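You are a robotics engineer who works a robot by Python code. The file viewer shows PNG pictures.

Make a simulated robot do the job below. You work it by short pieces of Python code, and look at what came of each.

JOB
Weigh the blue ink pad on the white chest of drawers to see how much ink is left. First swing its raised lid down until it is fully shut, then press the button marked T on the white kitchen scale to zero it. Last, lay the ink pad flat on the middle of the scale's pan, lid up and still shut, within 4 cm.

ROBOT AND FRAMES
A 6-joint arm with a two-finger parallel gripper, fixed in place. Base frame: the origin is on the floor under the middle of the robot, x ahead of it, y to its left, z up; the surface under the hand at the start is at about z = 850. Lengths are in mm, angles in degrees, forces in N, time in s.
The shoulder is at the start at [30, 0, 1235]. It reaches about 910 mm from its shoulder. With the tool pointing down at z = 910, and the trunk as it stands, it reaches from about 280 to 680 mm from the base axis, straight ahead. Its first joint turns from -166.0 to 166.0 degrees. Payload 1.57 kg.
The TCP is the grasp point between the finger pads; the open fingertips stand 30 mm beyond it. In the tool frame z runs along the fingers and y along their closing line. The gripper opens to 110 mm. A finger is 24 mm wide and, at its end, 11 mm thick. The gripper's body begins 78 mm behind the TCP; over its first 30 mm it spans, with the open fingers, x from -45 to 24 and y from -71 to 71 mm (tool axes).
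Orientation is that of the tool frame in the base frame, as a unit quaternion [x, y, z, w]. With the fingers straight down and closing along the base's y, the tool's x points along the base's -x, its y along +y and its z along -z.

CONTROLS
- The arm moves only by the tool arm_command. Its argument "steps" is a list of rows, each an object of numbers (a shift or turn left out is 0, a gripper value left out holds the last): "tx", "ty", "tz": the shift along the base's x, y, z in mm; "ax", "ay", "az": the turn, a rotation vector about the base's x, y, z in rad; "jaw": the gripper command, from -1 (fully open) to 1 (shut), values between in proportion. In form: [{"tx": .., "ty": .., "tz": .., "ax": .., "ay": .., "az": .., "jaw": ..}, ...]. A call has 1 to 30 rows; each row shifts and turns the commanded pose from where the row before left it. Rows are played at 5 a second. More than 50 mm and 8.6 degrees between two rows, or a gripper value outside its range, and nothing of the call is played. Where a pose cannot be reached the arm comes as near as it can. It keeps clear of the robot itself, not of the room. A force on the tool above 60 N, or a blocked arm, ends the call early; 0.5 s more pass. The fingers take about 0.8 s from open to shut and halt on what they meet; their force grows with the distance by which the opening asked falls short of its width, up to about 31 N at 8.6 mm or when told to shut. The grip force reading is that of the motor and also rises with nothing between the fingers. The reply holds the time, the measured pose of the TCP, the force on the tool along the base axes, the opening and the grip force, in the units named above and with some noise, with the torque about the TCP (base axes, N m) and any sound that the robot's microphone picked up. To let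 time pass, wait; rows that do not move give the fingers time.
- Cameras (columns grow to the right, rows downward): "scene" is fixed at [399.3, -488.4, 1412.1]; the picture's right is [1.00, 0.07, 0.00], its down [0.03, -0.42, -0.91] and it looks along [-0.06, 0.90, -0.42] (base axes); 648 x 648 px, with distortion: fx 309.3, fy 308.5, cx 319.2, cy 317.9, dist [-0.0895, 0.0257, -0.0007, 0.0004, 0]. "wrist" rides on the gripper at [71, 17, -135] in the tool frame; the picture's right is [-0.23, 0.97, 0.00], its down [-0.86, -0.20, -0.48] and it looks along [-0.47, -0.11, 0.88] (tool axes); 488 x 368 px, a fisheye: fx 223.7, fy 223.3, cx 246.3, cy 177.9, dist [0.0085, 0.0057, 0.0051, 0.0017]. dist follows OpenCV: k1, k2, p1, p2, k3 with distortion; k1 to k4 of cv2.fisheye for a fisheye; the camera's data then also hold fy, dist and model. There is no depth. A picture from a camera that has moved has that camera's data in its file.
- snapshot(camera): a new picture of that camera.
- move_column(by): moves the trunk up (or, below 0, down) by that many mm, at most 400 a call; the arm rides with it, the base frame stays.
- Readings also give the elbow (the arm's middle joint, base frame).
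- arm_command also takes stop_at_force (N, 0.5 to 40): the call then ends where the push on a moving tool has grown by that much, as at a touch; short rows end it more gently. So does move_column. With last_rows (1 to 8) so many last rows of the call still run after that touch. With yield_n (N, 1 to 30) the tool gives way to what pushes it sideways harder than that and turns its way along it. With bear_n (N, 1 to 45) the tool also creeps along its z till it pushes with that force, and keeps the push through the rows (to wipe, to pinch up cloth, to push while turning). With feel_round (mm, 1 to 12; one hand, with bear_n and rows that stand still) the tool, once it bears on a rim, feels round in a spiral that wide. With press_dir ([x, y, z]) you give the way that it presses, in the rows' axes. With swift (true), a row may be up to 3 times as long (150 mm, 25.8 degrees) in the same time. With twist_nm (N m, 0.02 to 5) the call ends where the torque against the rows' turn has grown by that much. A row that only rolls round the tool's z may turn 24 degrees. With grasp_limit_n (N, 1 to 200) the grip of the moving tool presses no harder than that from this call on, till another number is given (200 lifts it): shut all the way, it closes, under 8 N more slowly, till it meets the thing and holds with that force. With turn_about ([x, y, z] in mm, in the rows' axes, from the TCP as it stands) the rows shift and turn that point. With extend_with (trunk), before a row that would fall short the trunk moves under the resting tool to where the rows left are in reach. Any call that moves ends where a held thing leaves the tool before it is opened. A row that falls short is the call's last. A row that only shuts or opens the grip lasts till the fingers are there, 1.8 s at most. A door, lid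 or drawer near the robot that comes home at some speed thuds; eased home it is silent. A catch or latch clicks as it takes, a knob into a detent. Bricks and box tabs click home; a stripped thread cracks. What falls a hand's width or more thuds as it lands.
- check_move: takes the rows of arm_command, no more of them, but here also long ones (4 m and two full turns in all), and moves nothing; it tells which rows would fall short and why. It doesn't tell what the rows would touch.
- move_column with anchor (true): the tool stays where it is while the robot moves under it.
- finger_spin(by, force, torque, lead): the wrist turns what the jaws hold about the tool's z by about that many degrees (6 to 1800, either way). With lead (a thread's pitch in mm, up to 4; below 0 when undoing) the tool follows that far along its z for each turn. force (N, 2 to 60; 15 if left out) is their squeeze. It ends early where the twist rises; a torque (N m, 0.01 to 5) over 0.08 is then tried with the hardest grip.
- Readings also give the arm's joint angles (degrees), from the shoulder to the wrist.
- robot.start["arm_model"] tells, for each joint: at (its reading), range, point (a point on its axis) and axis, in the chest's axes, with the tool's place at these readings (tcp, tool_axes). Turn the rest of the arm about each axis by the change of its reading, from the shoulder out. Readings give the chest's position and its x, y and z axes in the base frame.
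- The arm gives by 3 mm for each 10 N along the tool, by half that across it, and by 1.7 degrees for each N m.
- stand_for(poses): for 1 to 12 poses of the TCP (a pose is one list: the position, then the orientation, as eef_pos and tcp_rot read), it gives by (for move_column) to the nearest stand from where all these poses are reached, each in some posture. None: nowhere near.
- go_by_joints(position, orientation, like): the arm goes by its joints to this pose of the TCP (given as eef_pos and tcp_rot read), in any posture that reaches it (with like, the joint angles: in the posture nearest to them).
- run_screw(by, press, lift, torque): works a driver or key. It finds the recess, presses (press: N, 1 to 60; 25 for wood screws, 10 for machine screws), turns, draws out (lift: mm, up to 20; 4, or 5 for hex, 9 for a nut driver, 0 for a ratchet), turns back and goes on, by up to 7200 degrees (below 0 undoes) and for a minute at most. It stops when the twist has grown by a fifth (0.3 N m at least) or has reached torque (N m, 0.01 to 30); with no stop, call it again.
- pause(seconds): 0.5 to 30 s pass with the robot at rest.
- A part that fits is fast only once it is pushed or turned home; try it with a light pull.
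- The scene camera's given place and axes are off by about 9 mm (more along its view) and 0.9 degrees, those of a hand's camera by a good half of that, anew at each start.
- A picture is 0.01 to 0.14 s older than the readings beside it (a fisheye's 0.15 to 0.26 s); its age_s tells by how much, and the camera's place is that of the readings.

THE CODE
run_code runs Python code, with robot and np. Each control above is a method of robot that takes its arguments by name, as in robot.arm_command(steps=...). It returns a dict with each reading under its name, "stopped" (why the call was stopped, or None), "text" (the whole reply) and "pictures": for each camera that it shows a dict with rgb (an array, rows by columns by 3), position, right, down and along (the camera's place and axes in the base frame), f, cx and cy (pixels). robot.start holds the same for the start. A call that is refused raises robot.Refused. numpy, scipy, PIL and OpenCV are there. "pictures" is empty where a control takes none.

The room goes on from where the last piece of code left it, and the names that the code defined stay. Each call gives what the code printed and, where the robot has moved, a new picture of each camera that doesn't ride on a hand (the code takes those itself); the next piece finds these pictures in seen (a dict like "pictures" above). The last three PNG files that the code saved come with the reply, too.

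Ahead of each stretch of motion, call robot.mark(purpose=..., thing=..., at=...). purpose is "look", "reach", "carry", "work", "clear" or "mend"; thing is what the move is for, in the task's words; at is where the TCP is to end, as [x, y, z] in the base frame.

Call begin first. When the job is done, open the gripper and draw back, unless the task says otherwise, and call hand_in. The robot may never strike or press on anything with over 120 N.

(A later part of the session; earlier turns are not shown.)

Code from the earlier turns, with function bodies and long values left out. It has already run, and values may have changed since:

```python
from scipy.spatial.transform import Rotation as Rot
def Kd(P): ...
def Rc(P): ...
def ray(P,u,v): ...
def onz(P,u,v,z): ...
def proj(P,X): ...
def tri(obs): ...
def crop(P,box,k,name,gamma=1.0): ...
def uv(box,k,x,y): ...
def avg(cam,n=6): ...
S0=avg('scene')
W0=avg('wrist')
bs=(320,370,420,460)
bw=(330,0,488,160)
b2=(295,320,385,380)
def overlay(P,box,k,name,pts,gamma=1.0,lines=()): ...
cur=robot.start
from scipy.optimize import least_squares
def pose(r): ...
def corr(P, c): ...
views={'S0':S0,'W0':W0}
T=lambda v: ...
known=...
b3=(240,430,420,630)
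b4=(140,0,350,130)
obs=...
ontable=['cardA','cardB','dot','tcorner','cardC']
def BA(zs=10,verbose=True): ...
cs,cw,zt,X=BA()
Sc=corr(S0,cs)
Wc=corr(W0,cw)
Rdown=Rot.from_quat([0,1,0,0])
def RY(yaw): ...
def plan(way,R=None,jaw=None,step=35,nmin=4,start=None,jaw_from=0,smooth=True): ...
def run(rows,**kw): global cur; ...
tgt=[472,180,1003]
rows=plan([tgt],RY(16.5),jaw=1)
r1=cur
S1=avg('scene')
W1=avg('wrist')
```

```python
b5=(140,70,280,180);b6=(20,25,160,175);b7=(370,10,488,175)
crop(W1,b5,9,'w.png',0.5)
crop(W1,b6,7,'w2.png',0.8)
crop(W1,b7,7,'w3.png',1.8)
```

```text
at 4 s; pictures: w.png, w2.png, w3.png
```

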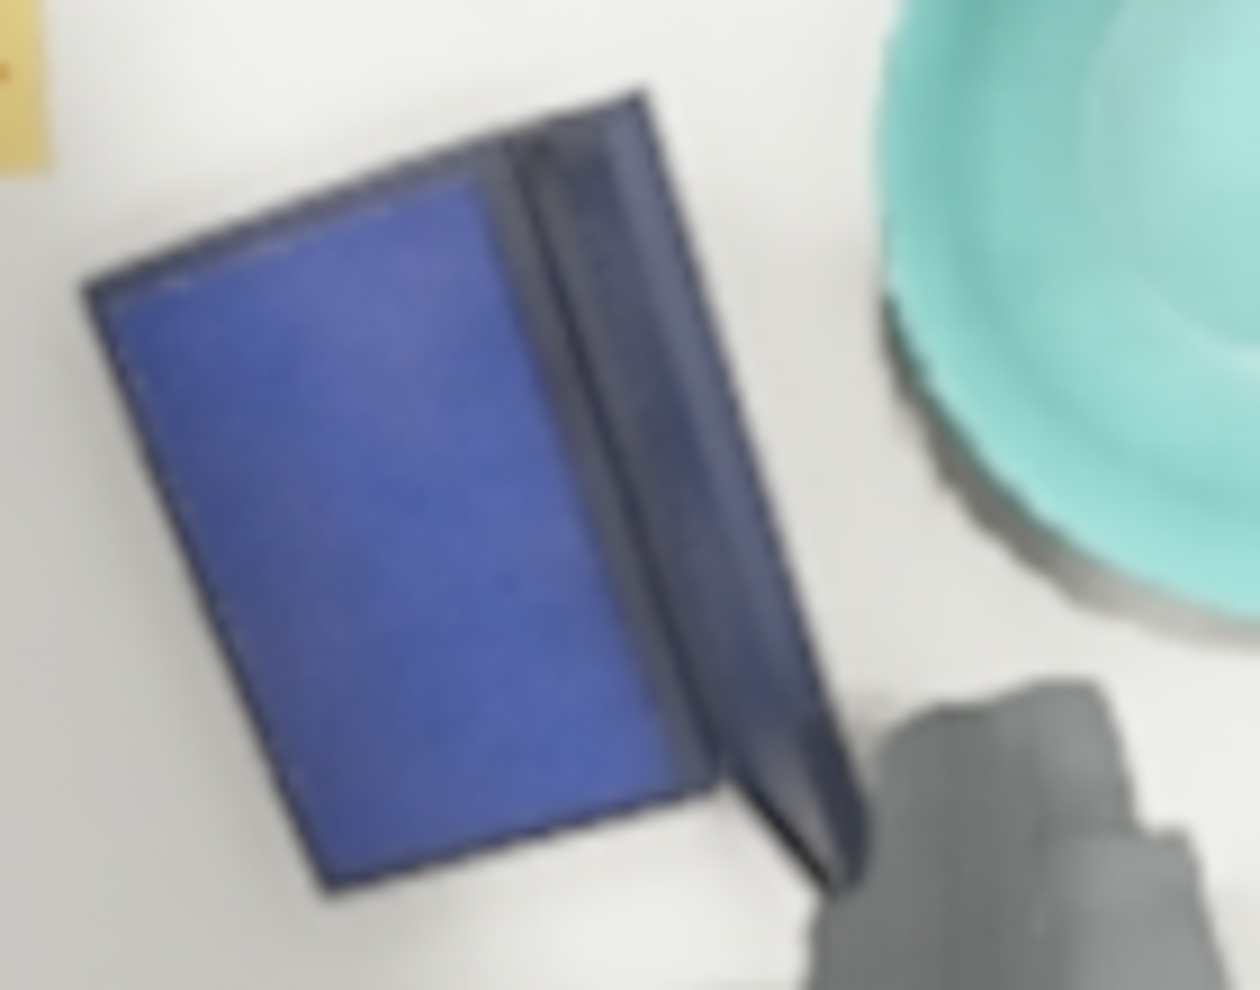

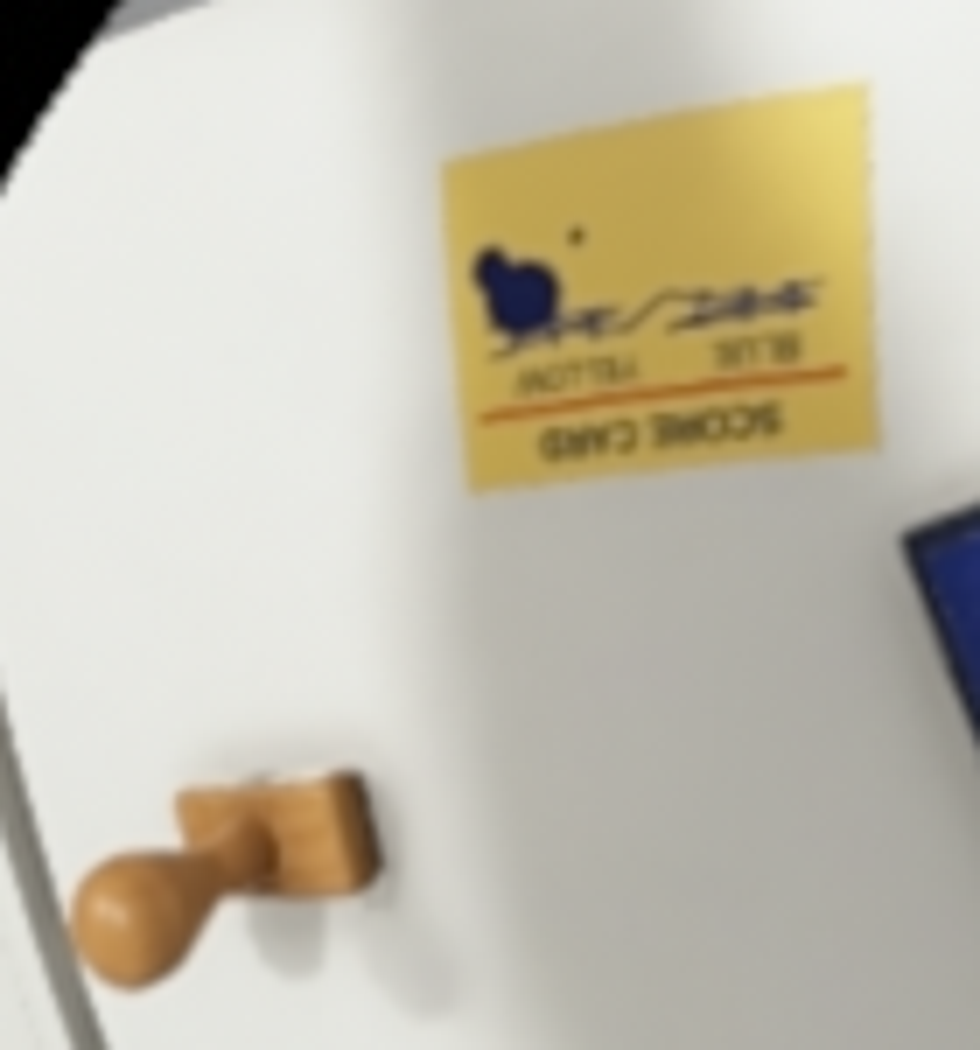

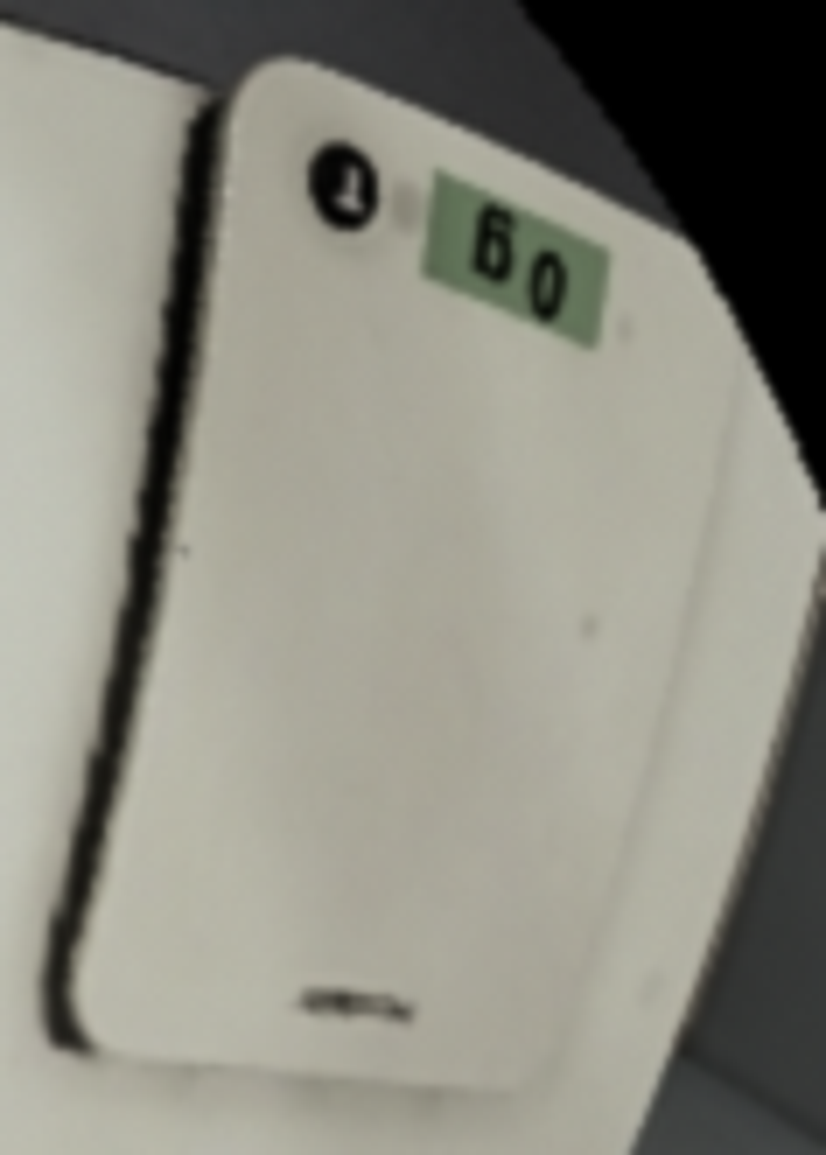

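```python
views['W1']=W1
for k,a in [('cardA',(882,450)),('cardB',(470,494)),('cardC',(441,162)),('dot',(576,236)),('knob',(135,922)),('cardD',(870,80))]: obs.append(('W1',k,*uv(b6,7,*a),.5))
obs.append(('S0','cardD',*uv(b3,5,355,95),.5)); ontable.append('cardD')
for k,a in [('frontL',(80,286)),('frontR',(326,900)),('lidTL',(646,88)),('baseBL',(505,135)),('hingeR',(730,780))]: obs.append(('W1',k,*uv(b5,9,*a),1.0))
for k,a,b in [('btn',(343,186),(203,412)),('logo',(355,1005),(838,350)),('d1',(436,168),(170,366)),('d2',(421,273),(258,368)),('d3',(596,351),(272,266)),('d4',(611,249),(190,263))]:
    obs+=[('W1',k,*uv(b7,7,*a),.5),('S0',k,*uv(b2,12,*b),.5)]
p1,R1=pose(r1)
known.append(('S0',p1+R1@np.array([0,-9,29.5]),*uv((310,320),8,463,413),.8))
known.append(('W1',p1+R1@np.array([11,0,30]),*uv(b5,9,990,698),1.2))
cs,cw,zt,X=BA()
Sc=corr(S0,cs);Wc0=corr(W0,cw);Wc1=corr(W1,cw)
def circ(Q):
    Q=np.array(Q)[:,:2];A=np.c_[2*Q,np.ones(len(Q))];s_=np.linalg.lstsq(A,(Q**2).sum(1),rcond=None)[0];return s_[:2],np.sqrt(s_[2]+s_[:2]@s_[:2])
for z in (885,890,895,900,905):
  print(z,circ([onz(Sc,*uv(bs,10,*a),z) for a in [(20,110),(455,140),(230,8),(230,262)]]),circ([onz(Wc0,*uv(bw,7,*a),z) for a in [(585,200),(890,250),(760,443),(700,0)]]),circ([onz(Wc1,*uv((0,0),3,*a),z) for a in [(712,262),(1029,262),(870,104),(870,420)]]))
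```

```text
cs [3.23, -4.07, 26.3, -0.04, -0.48, -1.56] cw [-6.16, 0.71, -3.75, 0.22, -0.32, 0.79] z 844.6457914573701 1.498745475972634 cost 26.296389603406098 maxres 2.6295559006480658
baseBL [421.7 108.3 849.1] [1.1 1.3 2.2]
btn [312.8 405.6 866.6] [1.6 4.3 5.3]
cardA [425.1  34.9 844.6] [1.1 1.  1.5]
cardB [425.2 -70.7 844.6] [1.2 1.1 1.5]
cardC [352.  -70.  844.7] [1.2 1.1 1.5]
cardD [351.   34.5 844.6] [1.1 1.  1.5]
d1 [300.2 432.9 864.5] [1.9 5.1 5.7]
d2 [324.9 428.2 868.6] [1.6 5.4 5.9]
d3 [324.2 489.4 866.6] [1.9 8.3 7.4]
d4 [299.7 491.2 865. ] [2.3 7.7 6.9]
dot [373.4 -34.8 844.7] [1.1 1.  1.5]
frontL [442.6  39.9 847.5] [1.2 1.3 2.1]
frontR [546.3  72.7 847.8] [1.3 1.4 2.1]
hingeL [420.9 113.2 853. ] [1.3 5.1 6.4]
hingeR [523.2 142.3 851.9] [1.3 1.4 2.4]
knob [ 501.4 -149.   905.9] [1.1 1.1 1.6]
lidTL [411.9 139.4 918.7] [0.9 1.  2. ]
lidTR [517.1 168.9 920.3] [2.2 9.9 9. ]
logo [488.3 465.4 862.5] [2.  6.3 5.8]
tcorner [ 298.2 -268.7  844.6] [1.6 1.2 1.5]
885 (array([419.1, 237.2]), np.float64(59.12446907897923)) (array([418.8, 234. ]), np.float64(61.42022787803538)) (array([418.4, 225.3]), np.float64(62.29784500332351))
890 (array([418.9, 230.5]), np.float64(58.55564324120846)) (array([419.2, 228.7]), np.float64(60.56053974475382)) (array([418. , 224.3]), np.float64(61.08222462104856))
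895 (array([418.7, 223.7]), np.float64(57.98681740343815)) (array([419.6, 223.5]), np.float64(59.70085161147197)) (array([417.6, 223.2]), np.float64(59.86660423877189))
900 (array([418.6, 217. ]), np.float64(57.4179915656668)) (array([420. , 218.3]), np.float64(58.841163478189564)) (array([417.2, 222.2]), np.float64(58.650983856495884))
905 (array([418.4, 210.3]), np.float64(56.849165727898466)) (array([420.4, 213. ]), np.float64(57.981475344906826)) (array([416.8, 221.2]), np.float64(57.43536347421982))
at 4 s; pictures: none, as the robot has not moved
```

```python
yaw=17.5
U=np.array([np.cos(np.radians(yaw)),np.sin(np.radians(yaw)),0]);V=np.array([-U[1],U[0],0]);Z=np.array([0,0,1.])
H=np.array([473,125,851.5]);L_,D_,h1,h2=108,72,6.5,7
def padlines(th,H=H):
    th=np.radians(th);a=-np.cos(th)*V+np.sin(th)*Z;n=np.sin(th)*V+np.cos(th)*Z
    rect=lambda o,a:[o-U*L_/2,o+U*L_/2,o+U*L_/2+a*D_,o-U*L_/2+a*D_,o-U*L_/2]
    return [rect(H,-V),rect(H-h1*Z,-V),rect(H,a),rect(H+h2*n,a)]
overlay(Wc1,b5,9,'w.png',[],0.5,padlines(110))
overlay(Wc0,(335,15,440,110),9,'w2.png',[],0.5,padlines(110))
overlay(Sc,bs,10,'s.png',[],0.5,padlines(110))
```

```text
at 4 s; pictures: w.png, w2.png, s.png
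```

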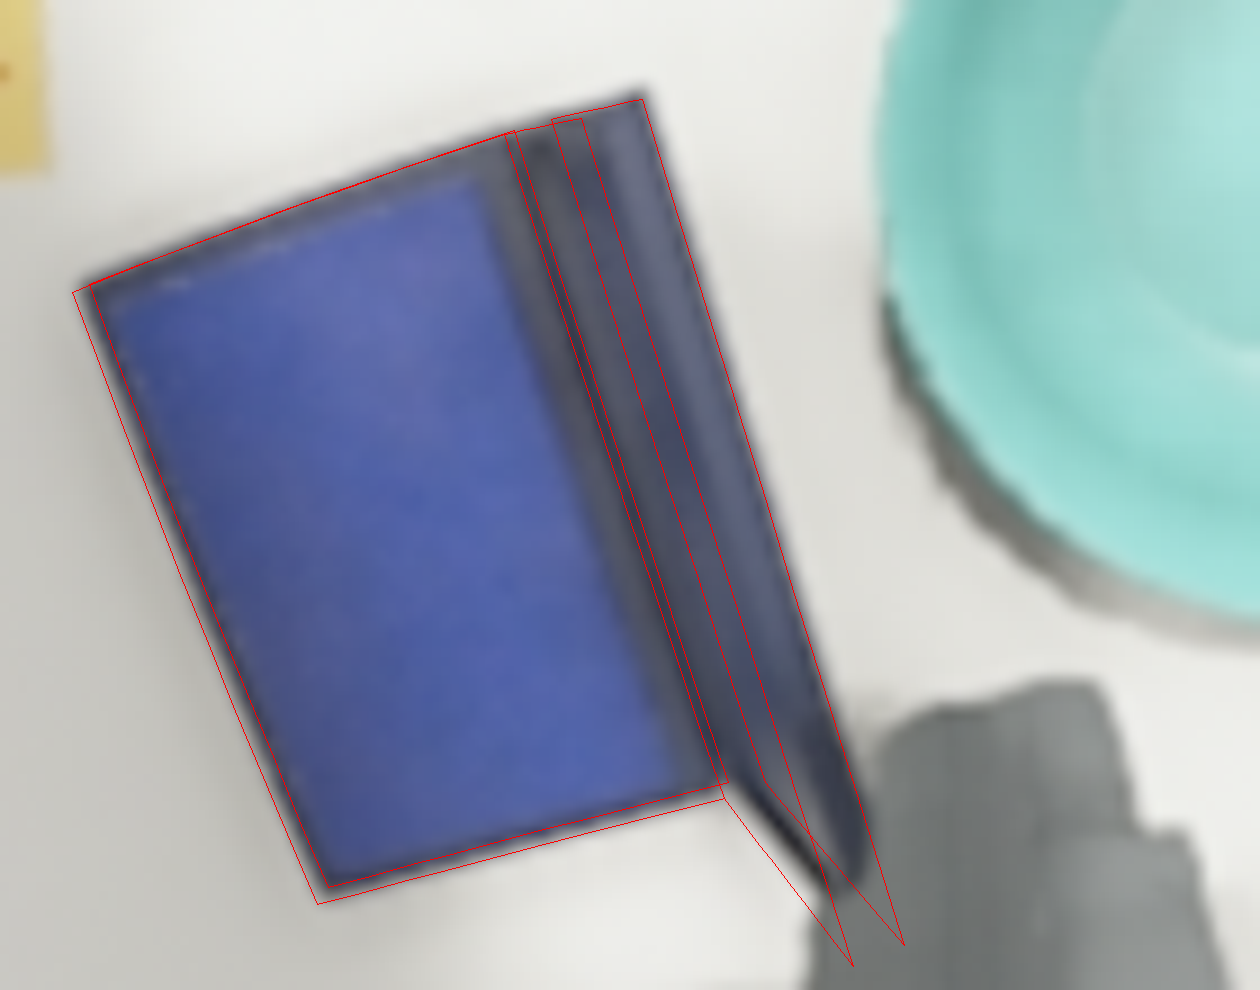

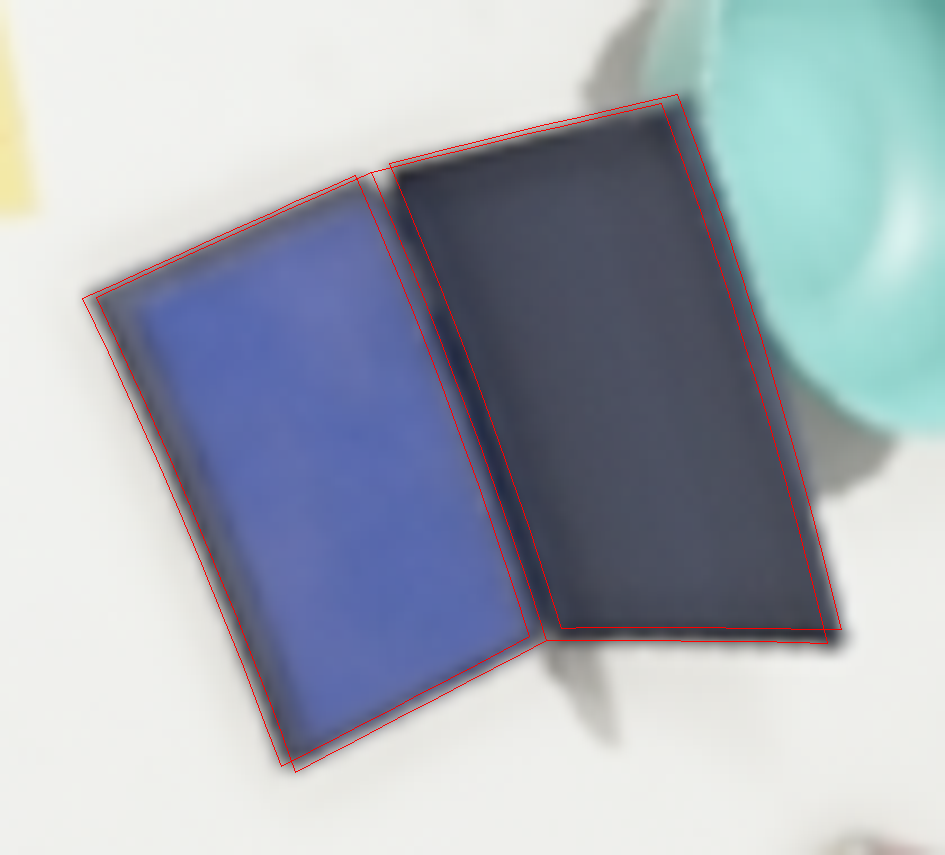

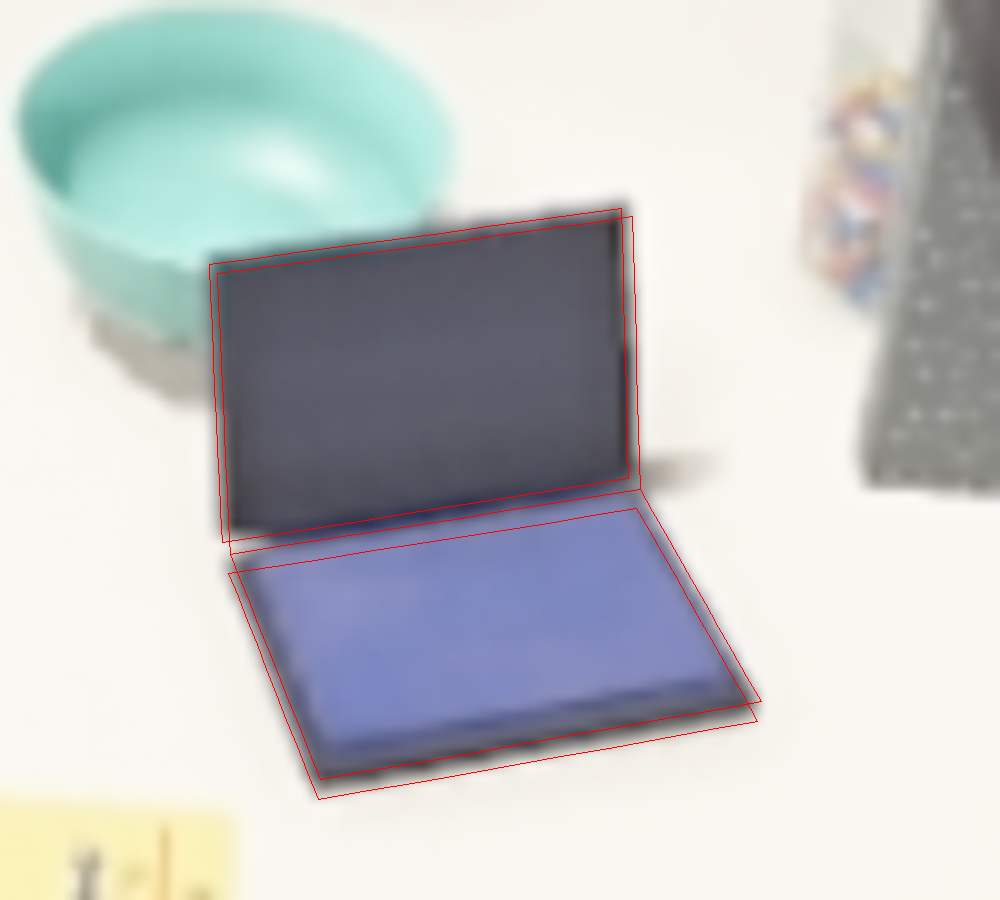

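```python
def tipat(u,v,z): 
    p=H+u*U+v*V; p[2]=z+30; return p
def arc(th,r=56,u=5):
    t=np.radians(th); return tipat(u,-r*np.cos(t)+h2*np.sin(t)+9,H[2]+r*np.sin(t)+h2*np.cos(t))
a=tipat(8,48,907)
robot.mark(purpose='reach',thing="ink pad's raised lid",at=a.tolist())
run(plan([tipat(9,53,920),a],RY(yaw),step=22))
if not cur['stopped']:
    way=[arc(t) for t in (90,80,70,60,50)]
    robot.mark(purpose='work',thing="ink pad's raised lid",at=way[-1].tolist())
    run(plan(way,RY(yaw),step=10))
S2=avg('scene');W2=avg('wrist')
overlay(corr(W2,cw),(120,20,400,240),4,'w.png',[],0.6,padlines(50))
overlay(corr(S2,cs),bs,10,'s.png',[],0.6,padlines(50))
```

```text
t: 5.0
eef_pos: [465.2, 172.6, 938.2]
tcp_rot: [-0.152, 0.988, 0.002, -0.003]
ft_force: [0.5, -0.1, 0.8]
wrist_torque: [0.01, 0.02, 0.01]
gripper_width: 0.1
grasp_force: 24.6
joint angles: [-21.6, 48.3, 0.0, 101.9, -8.5, 34.9, -5.2]
elbow: [291.1, 100.9, 1436.9]
joints allow a turn about the tool's z of: [170.0, -160.0]
trunk travel left (down, up): [-229.0, 361.0]
chest position: [0.7, 0.1, 1236.1]
chest axes: [[1.0, 0.0, -0.0001], [0.0, 1.0, -0.0001], [0.0001, 0.0001, 1.0]]
t: 7.5
eef_pos: [484.5, 106.2, 929.2]
tcp_rot: [-0.152, 0.988, 0.002, 0.002]
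ft_force: [-0.8, -0.5, 0.9]
wrist_torque: [0.01, -0.02, 0.0]
gripper_width: 0.1
grasp_force: 24.1
joint angles: [-13.0, 48.9, 0.0, 102.8, -7.8, 32.5, -13.2]
elbow: [305.0, 64.6, 1435.8]
joints allow a turn about the tool's z of: [180.0, -160.0]
trunk travel left (down, up): [-229.0, 361.0]
chest position: [0.6, -0.1, 1236.1]
chest axes: [[1.0, 0.0, -0.0001], [0.0, 1.0, 0.0], [0.0001, 0.0, 1.0]]
at 7 s; pictures: scene, w.png, s.png
```

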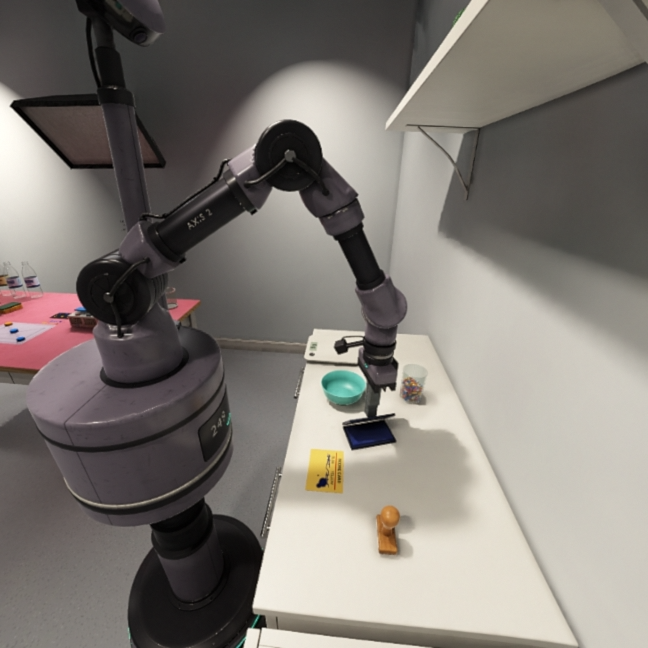

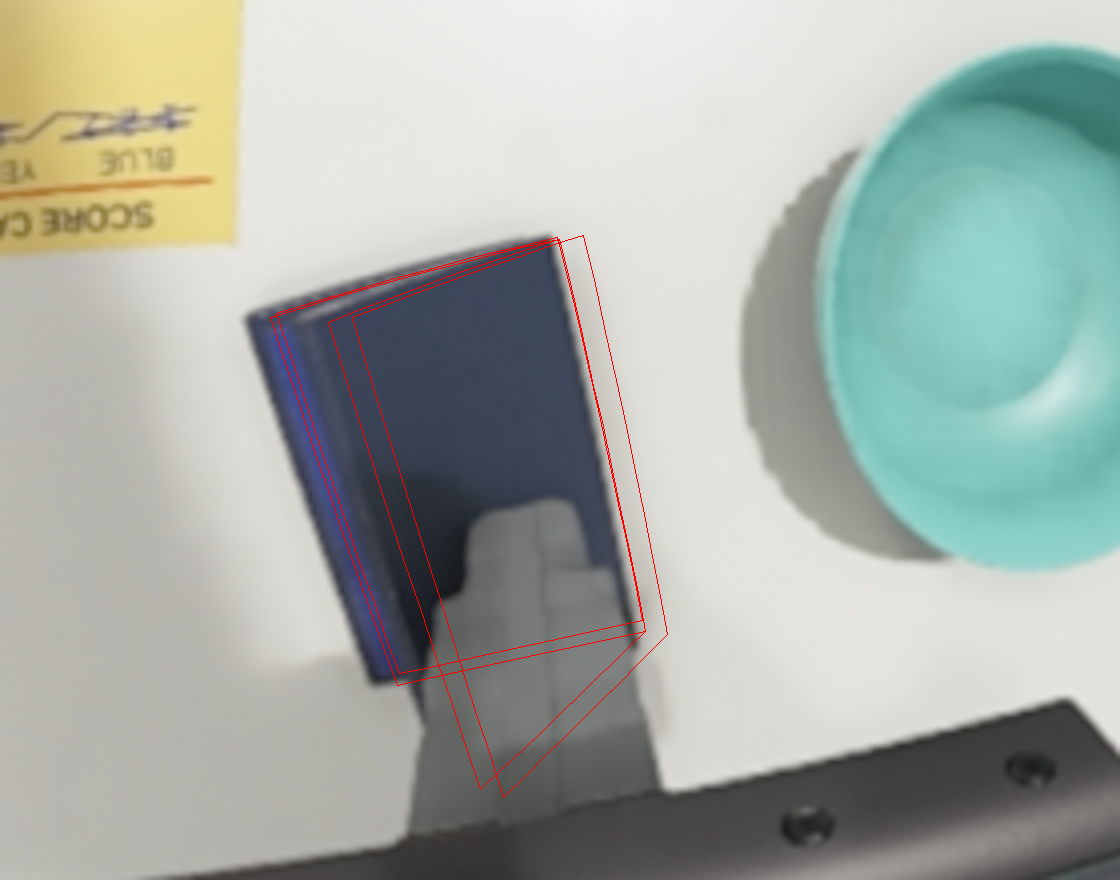

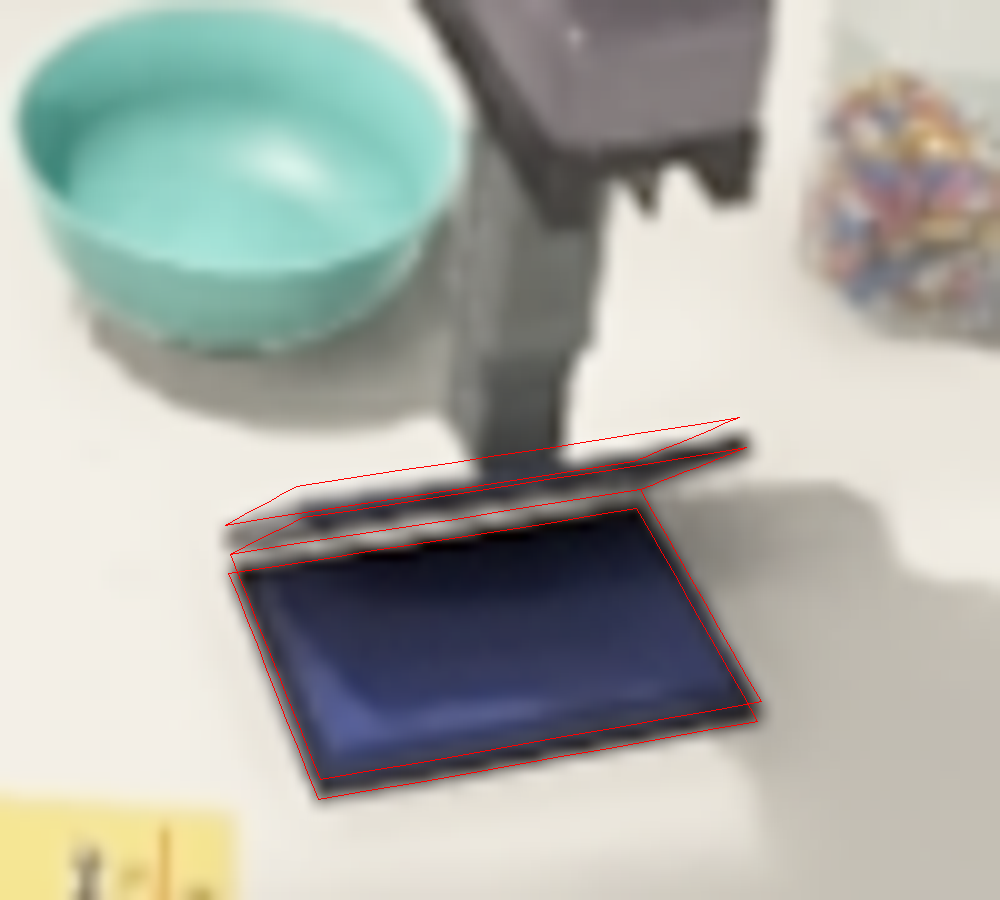

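```python
H=H-4*V
way=[arc(t,r=57,u=3) for t in (42,32,22,12,4)]+[tipat(3,-48,850)]
robot.mark(purpose='work',thing="ink pad's lid",at=tipat(3,-48,858).tolist())
P=[np.array(cur['eef_pos'])]+way
rows=[]
for i in range(len(way)):
    d=P[i+1]-P[i]; n=int(np.ceil(np.linalg.norm(d)/(5 if i<4 else 2)))
    rows+=[dict(tx=float(d[0]/n),ty=float(d[1]/n),tz=float(d[2]/n))]*n
print(len(rows))
run(rows,stop_at_force=6); r3=cur
S3=avg('scene');W3=avg('wrist')
overlay(corr(W3,cw),(120,20,400,240),4,'w.png',[],0.6,padlines(0,H))
crop(S3,bs,10,'s.png',0.6)
```

```text
24
t: 11.6
eef_pos: [490.6, 76.4, 894.2]
tcp_rot: [-0.152, 0.988, 0.002, 0.002]
ft_force: [0.5, 0.6, 0.1]
wrist_torque: [0.01, -0.02, -0.01]
gripper_width: 0.1
grasp_force: 24.8
joint angles: [-9.4, 53.8, 0.0, 101.1, -6.9, 28.9, -15.8]
elbow: [326.7, 46.8, 1407.9]
joints allow a turn about the tool's z of: [180.0, -150.0]
trunk travel left (down, up): [-229.0, 361.0]
chest position: [0.5, -0.1, 1236.1]
chest axes: [[1.0, 0.0, 0.0], [0.0, 1.0, 0.0], [0.0, 0.0, 1.0]]
heard: thud
stopped in row 18: the force on the tool changed by as much as was asked; the commanded pose now lies on the row's line, as far along as the tool got
at 12 s; pictures: scene, w.png, s.png
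```

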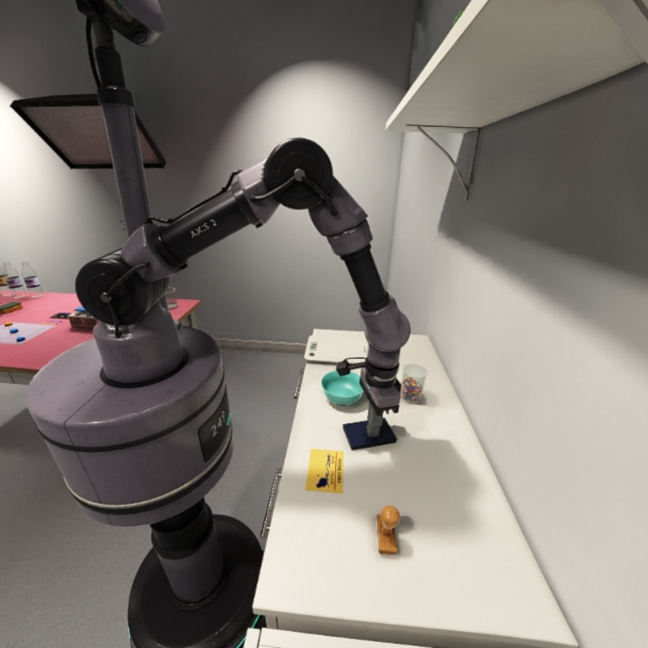

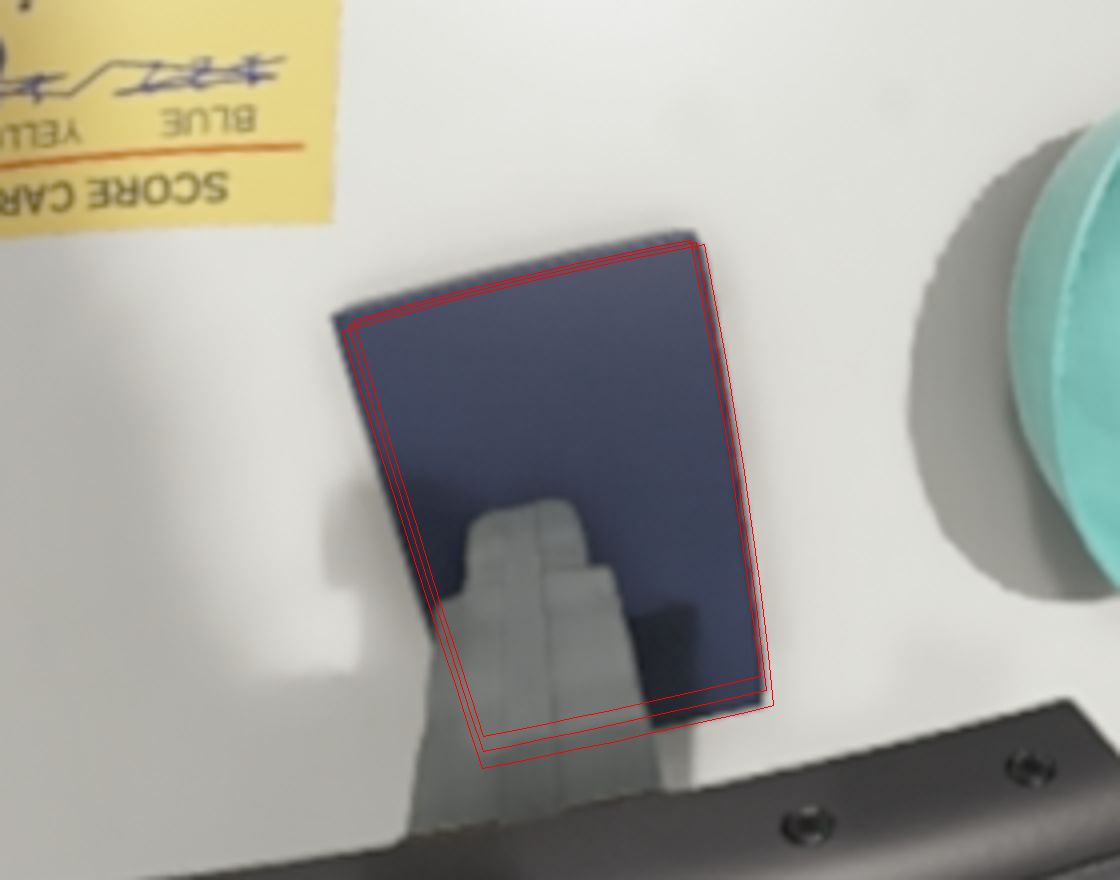

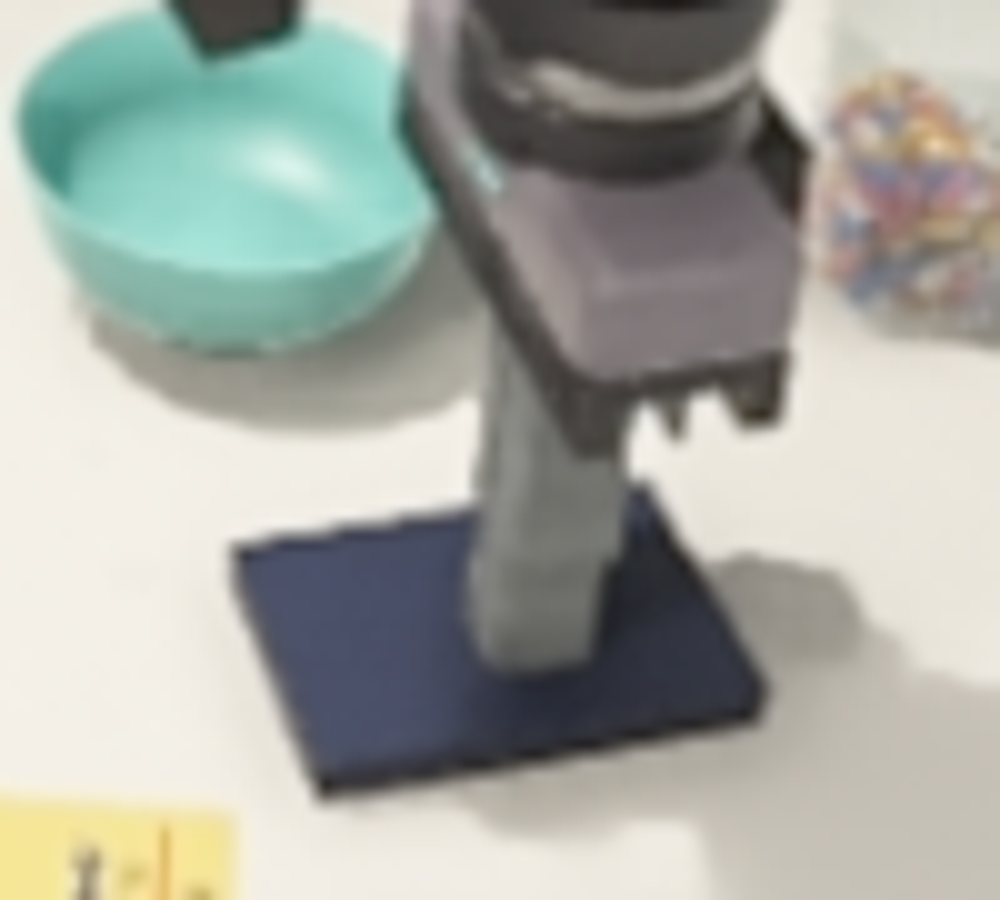

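```python
b8=(60,0,220,110)
crop(W2,b8,7,'w2.png');crop(W3,b8,7,'w3.png')
crop(W3,(190,65,320,125),10,'w.png',0.45)
```

```text
at 12 s; pictures: w2.png, w3.png, w.png
```

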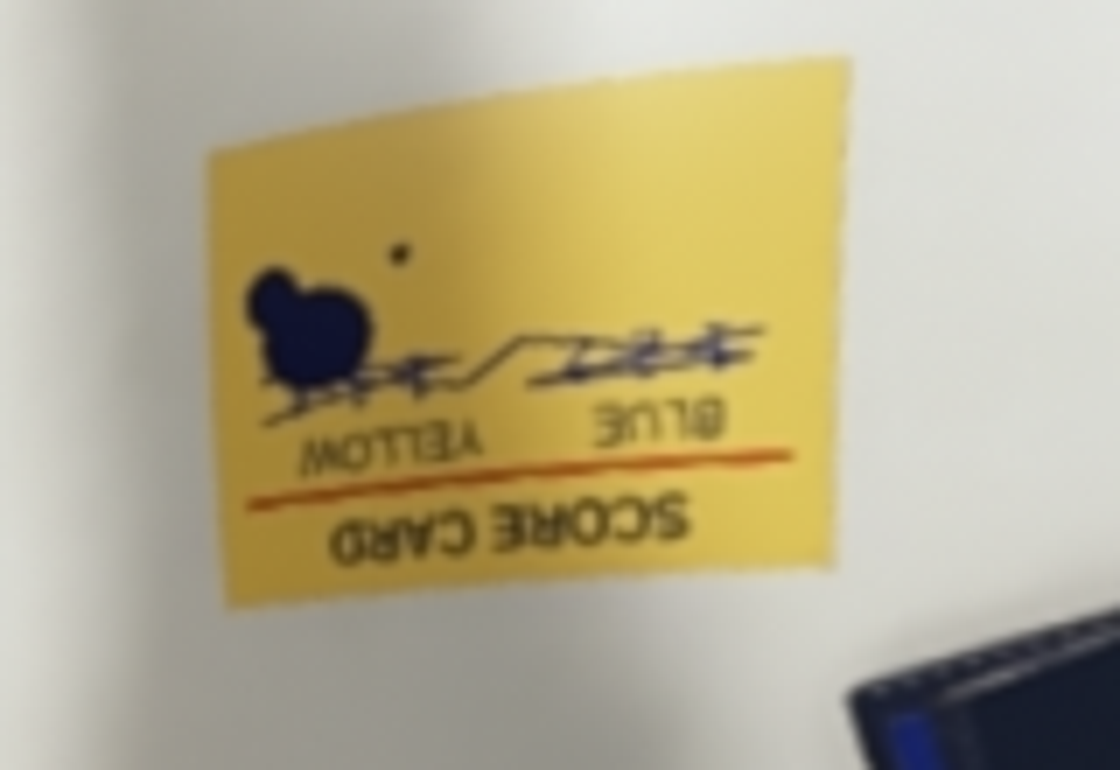

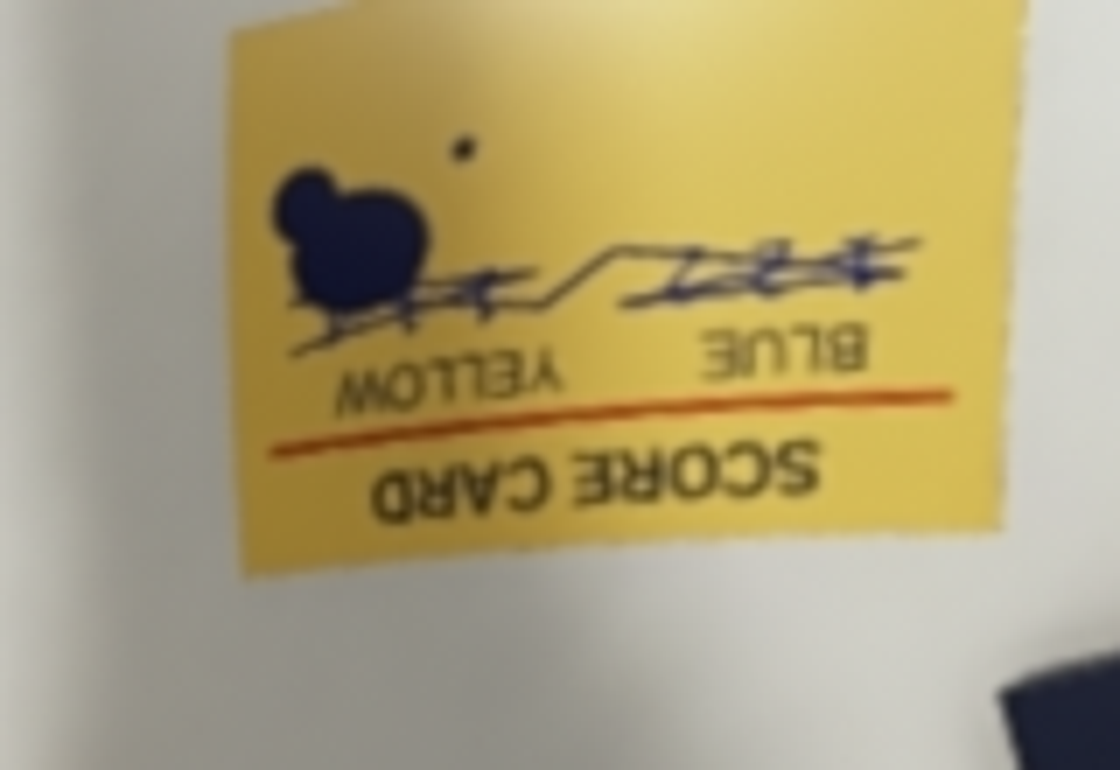

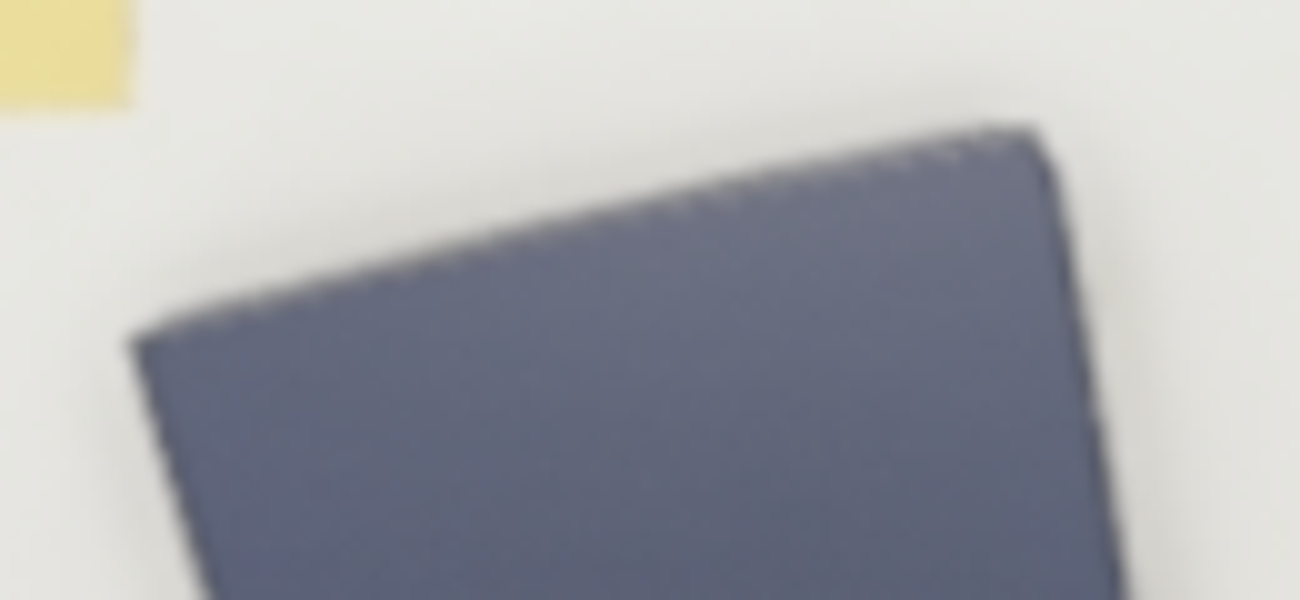

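```python
views['W2']=W2;views['W3']=W3
for k,a in [('cardA',(835,569)),('cardB',(226,610)),('cardC',(206,154)),('cardD',(853,56)),('dot',(400,254))]: obs.append(('W2',k,*uv(b8,7,*a),.5))
for k,a in [('cardA',(1002,532)),('cardB',(243,579)),('cardC',(229,33)),('dot',(463,149))]: obs.append(('W3',k,*uv(b8,7,*a),.5))
p3,R3=pose(r3)
known.append(('S0',p3+R3@np.array([0,-9,29.5]),*uv(bs,10,543,668),.8))
cs,cw,zt,X=BA()
robot.mark(purpose='work',thing="ink pad's lid",at=[490.6,76.4,892])
run([dict(tz=-1.2)]*8,stop_at_force=8)
```

```text
cs [4.7, -8.43, 26.99, -0.34, -0.47, -0.91] cw [-3.57, 2.66, -3.55, 0.8, -1.09, 0.67] z 849.0560411876356 1.321083719195769 cost 70.5181158800332 maxres 3.7342459622207116
baseBL [420.3 106.5 849.1] [1.  1.2 2.2]
btn [313.5 403.6 866.9] [1.6 4.2 5.1]
cardA [423.6  31.8 848.9] [0.7 0.6 1.3]
cardB [422.9 -73.7 849.1] [0.7 0.8 1.3]
cardC [349.3 -73.2 849.3] [0.8 0.8 1.3]
cardD [349.9  31.6 848.9] [0.8 0.7 1.4]
d1 [301.1 430.3 864.9] [1.9 4.9 5.5]
d2 [325.7 425.6 869. ] [1.6 5.2 5.7]
d3 [325.5 484.7 867.6] [1.9 7.9 7.1]
d4 [301.2 487.  865.9] [2.2 7.4 6.7]
dot [371.3 -37.3 849.1] [0.7 0.7 1.3]
frontL [440.8  37.7 848.4] [1.  1.2 2. ]
frontR [544.5  70.1 847.3] [1.2 1.4 2.1]
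hingeL [419.7 108.4 856.8] [1.2 4.8 6.3]
hingeR [521.9 140.1 850.3] [1.2 1.4 2.4]
knob [ 499.2 -150.8  908.9] [0.9 0.9 1.5]
lidTL [411.3 138.7 917.8] [0.9 1.  1.8]
lidTR [515.2 159.9 925.2] [2.1 9.3 8.7]
logo [488.  461.8 860.7] [2.  6.3 5.9]
tcorner [ 295.1 -269.5  849.1] [1.2 1.  1.4]
t: 12.9
eef_pos: [490.5, 76.4, 894.2]
tcp_rot: [-0.15, 0.989, 0.001, 0.002]
ft_force: [0.3, -0.2, 0.4]
wrist_torque: [-0.01, 0.05, 0.02]
gripper_width: 0.1
grasp_force: 24.2
joint angles: [-9.4, 53.8, 0.0, 101.1, -6.9, 28.9, -15.8]
elbow: [326.7, 46.8, 1407.9]
joints allow a turn about the tool's z of: [180.0, -150.0]
trunk travel left (down, up): [-229.0, 361.0]
chest position: [0.5, -0.1, 1236.0]
chest axes: [[1.0, 0.0, 0.0], [0.0, 1.0, 0.0], [0.0, 0.0, 1.0]]
stopped in row 4: the force on the tool changed by as much as was asked; the commanded pose now lies on the row's line, as far along as the tool got
at 13 s; pictures: scene
```

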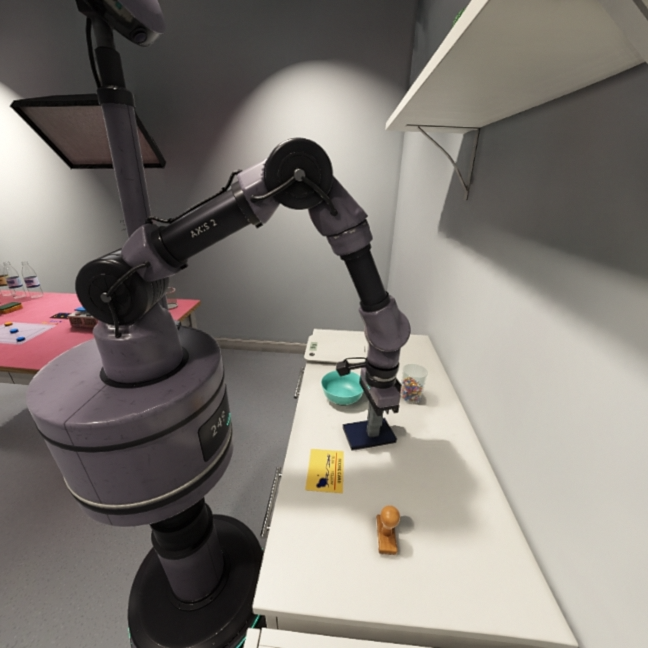

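```python
tgt=[316,399,945]
rows=plan([[488,82,985],[330,380,1000],tgt],RY(yaw),step=40)
print(robot.check_move(steps=rows)['text'])
Pp=np.array(cur['eef_pos'])+np.cumsum([[r['tx'],r['ty'],r['tz']] for r in rows],0)
print(min(p[2]-30 for p in Pp if np.hypot(p[0]-418,p[1]-222)<95))
robot.mark(purpose='reach',thing="button marked T on the kitchen scale",at=tgt)
run(rows); r4=cur
robot.snapshot(camera='wrist')
S4=avg('scene');W4=avg('wrist')
crop(W4,(0,0,488,368),3,'w.png',1.3)
crop(S4,(290,300,430,460),7,'s.png',0.8)
```

```text
every row is in reach
951.3074687245131
t: 16.7
eef_pos: [315.8, 400.1, 944.2]
tcp_rot: [-0.153, 0.988, 0.0, 0.0]
ft_force: [-0.6, -0.3, -0.1]
wrist_torque: [0.02, 0.01, -0.01]
gripper_width: 0.1
grasp_force: 24.5
joint angles: [-54.3, 49.5, 0.0, 96.6, -10.1, 39.2, 26.7]
elbow: [197.3, 230.2, 1429.4]
joints allow a turn about the tool's z of: [140.0, -200.0]
trunk travel left (down, up): [-229.0, 361.0]
chest position: [0.6, 0.0, 1236.1]
chest axes: [[1.0, 0.0, -0.0001], [0.0, 1.0, -0.0001], [0.0001, 0.0001, 1.0]]
at 17 s; pictures: scene, w.png, s.png
```

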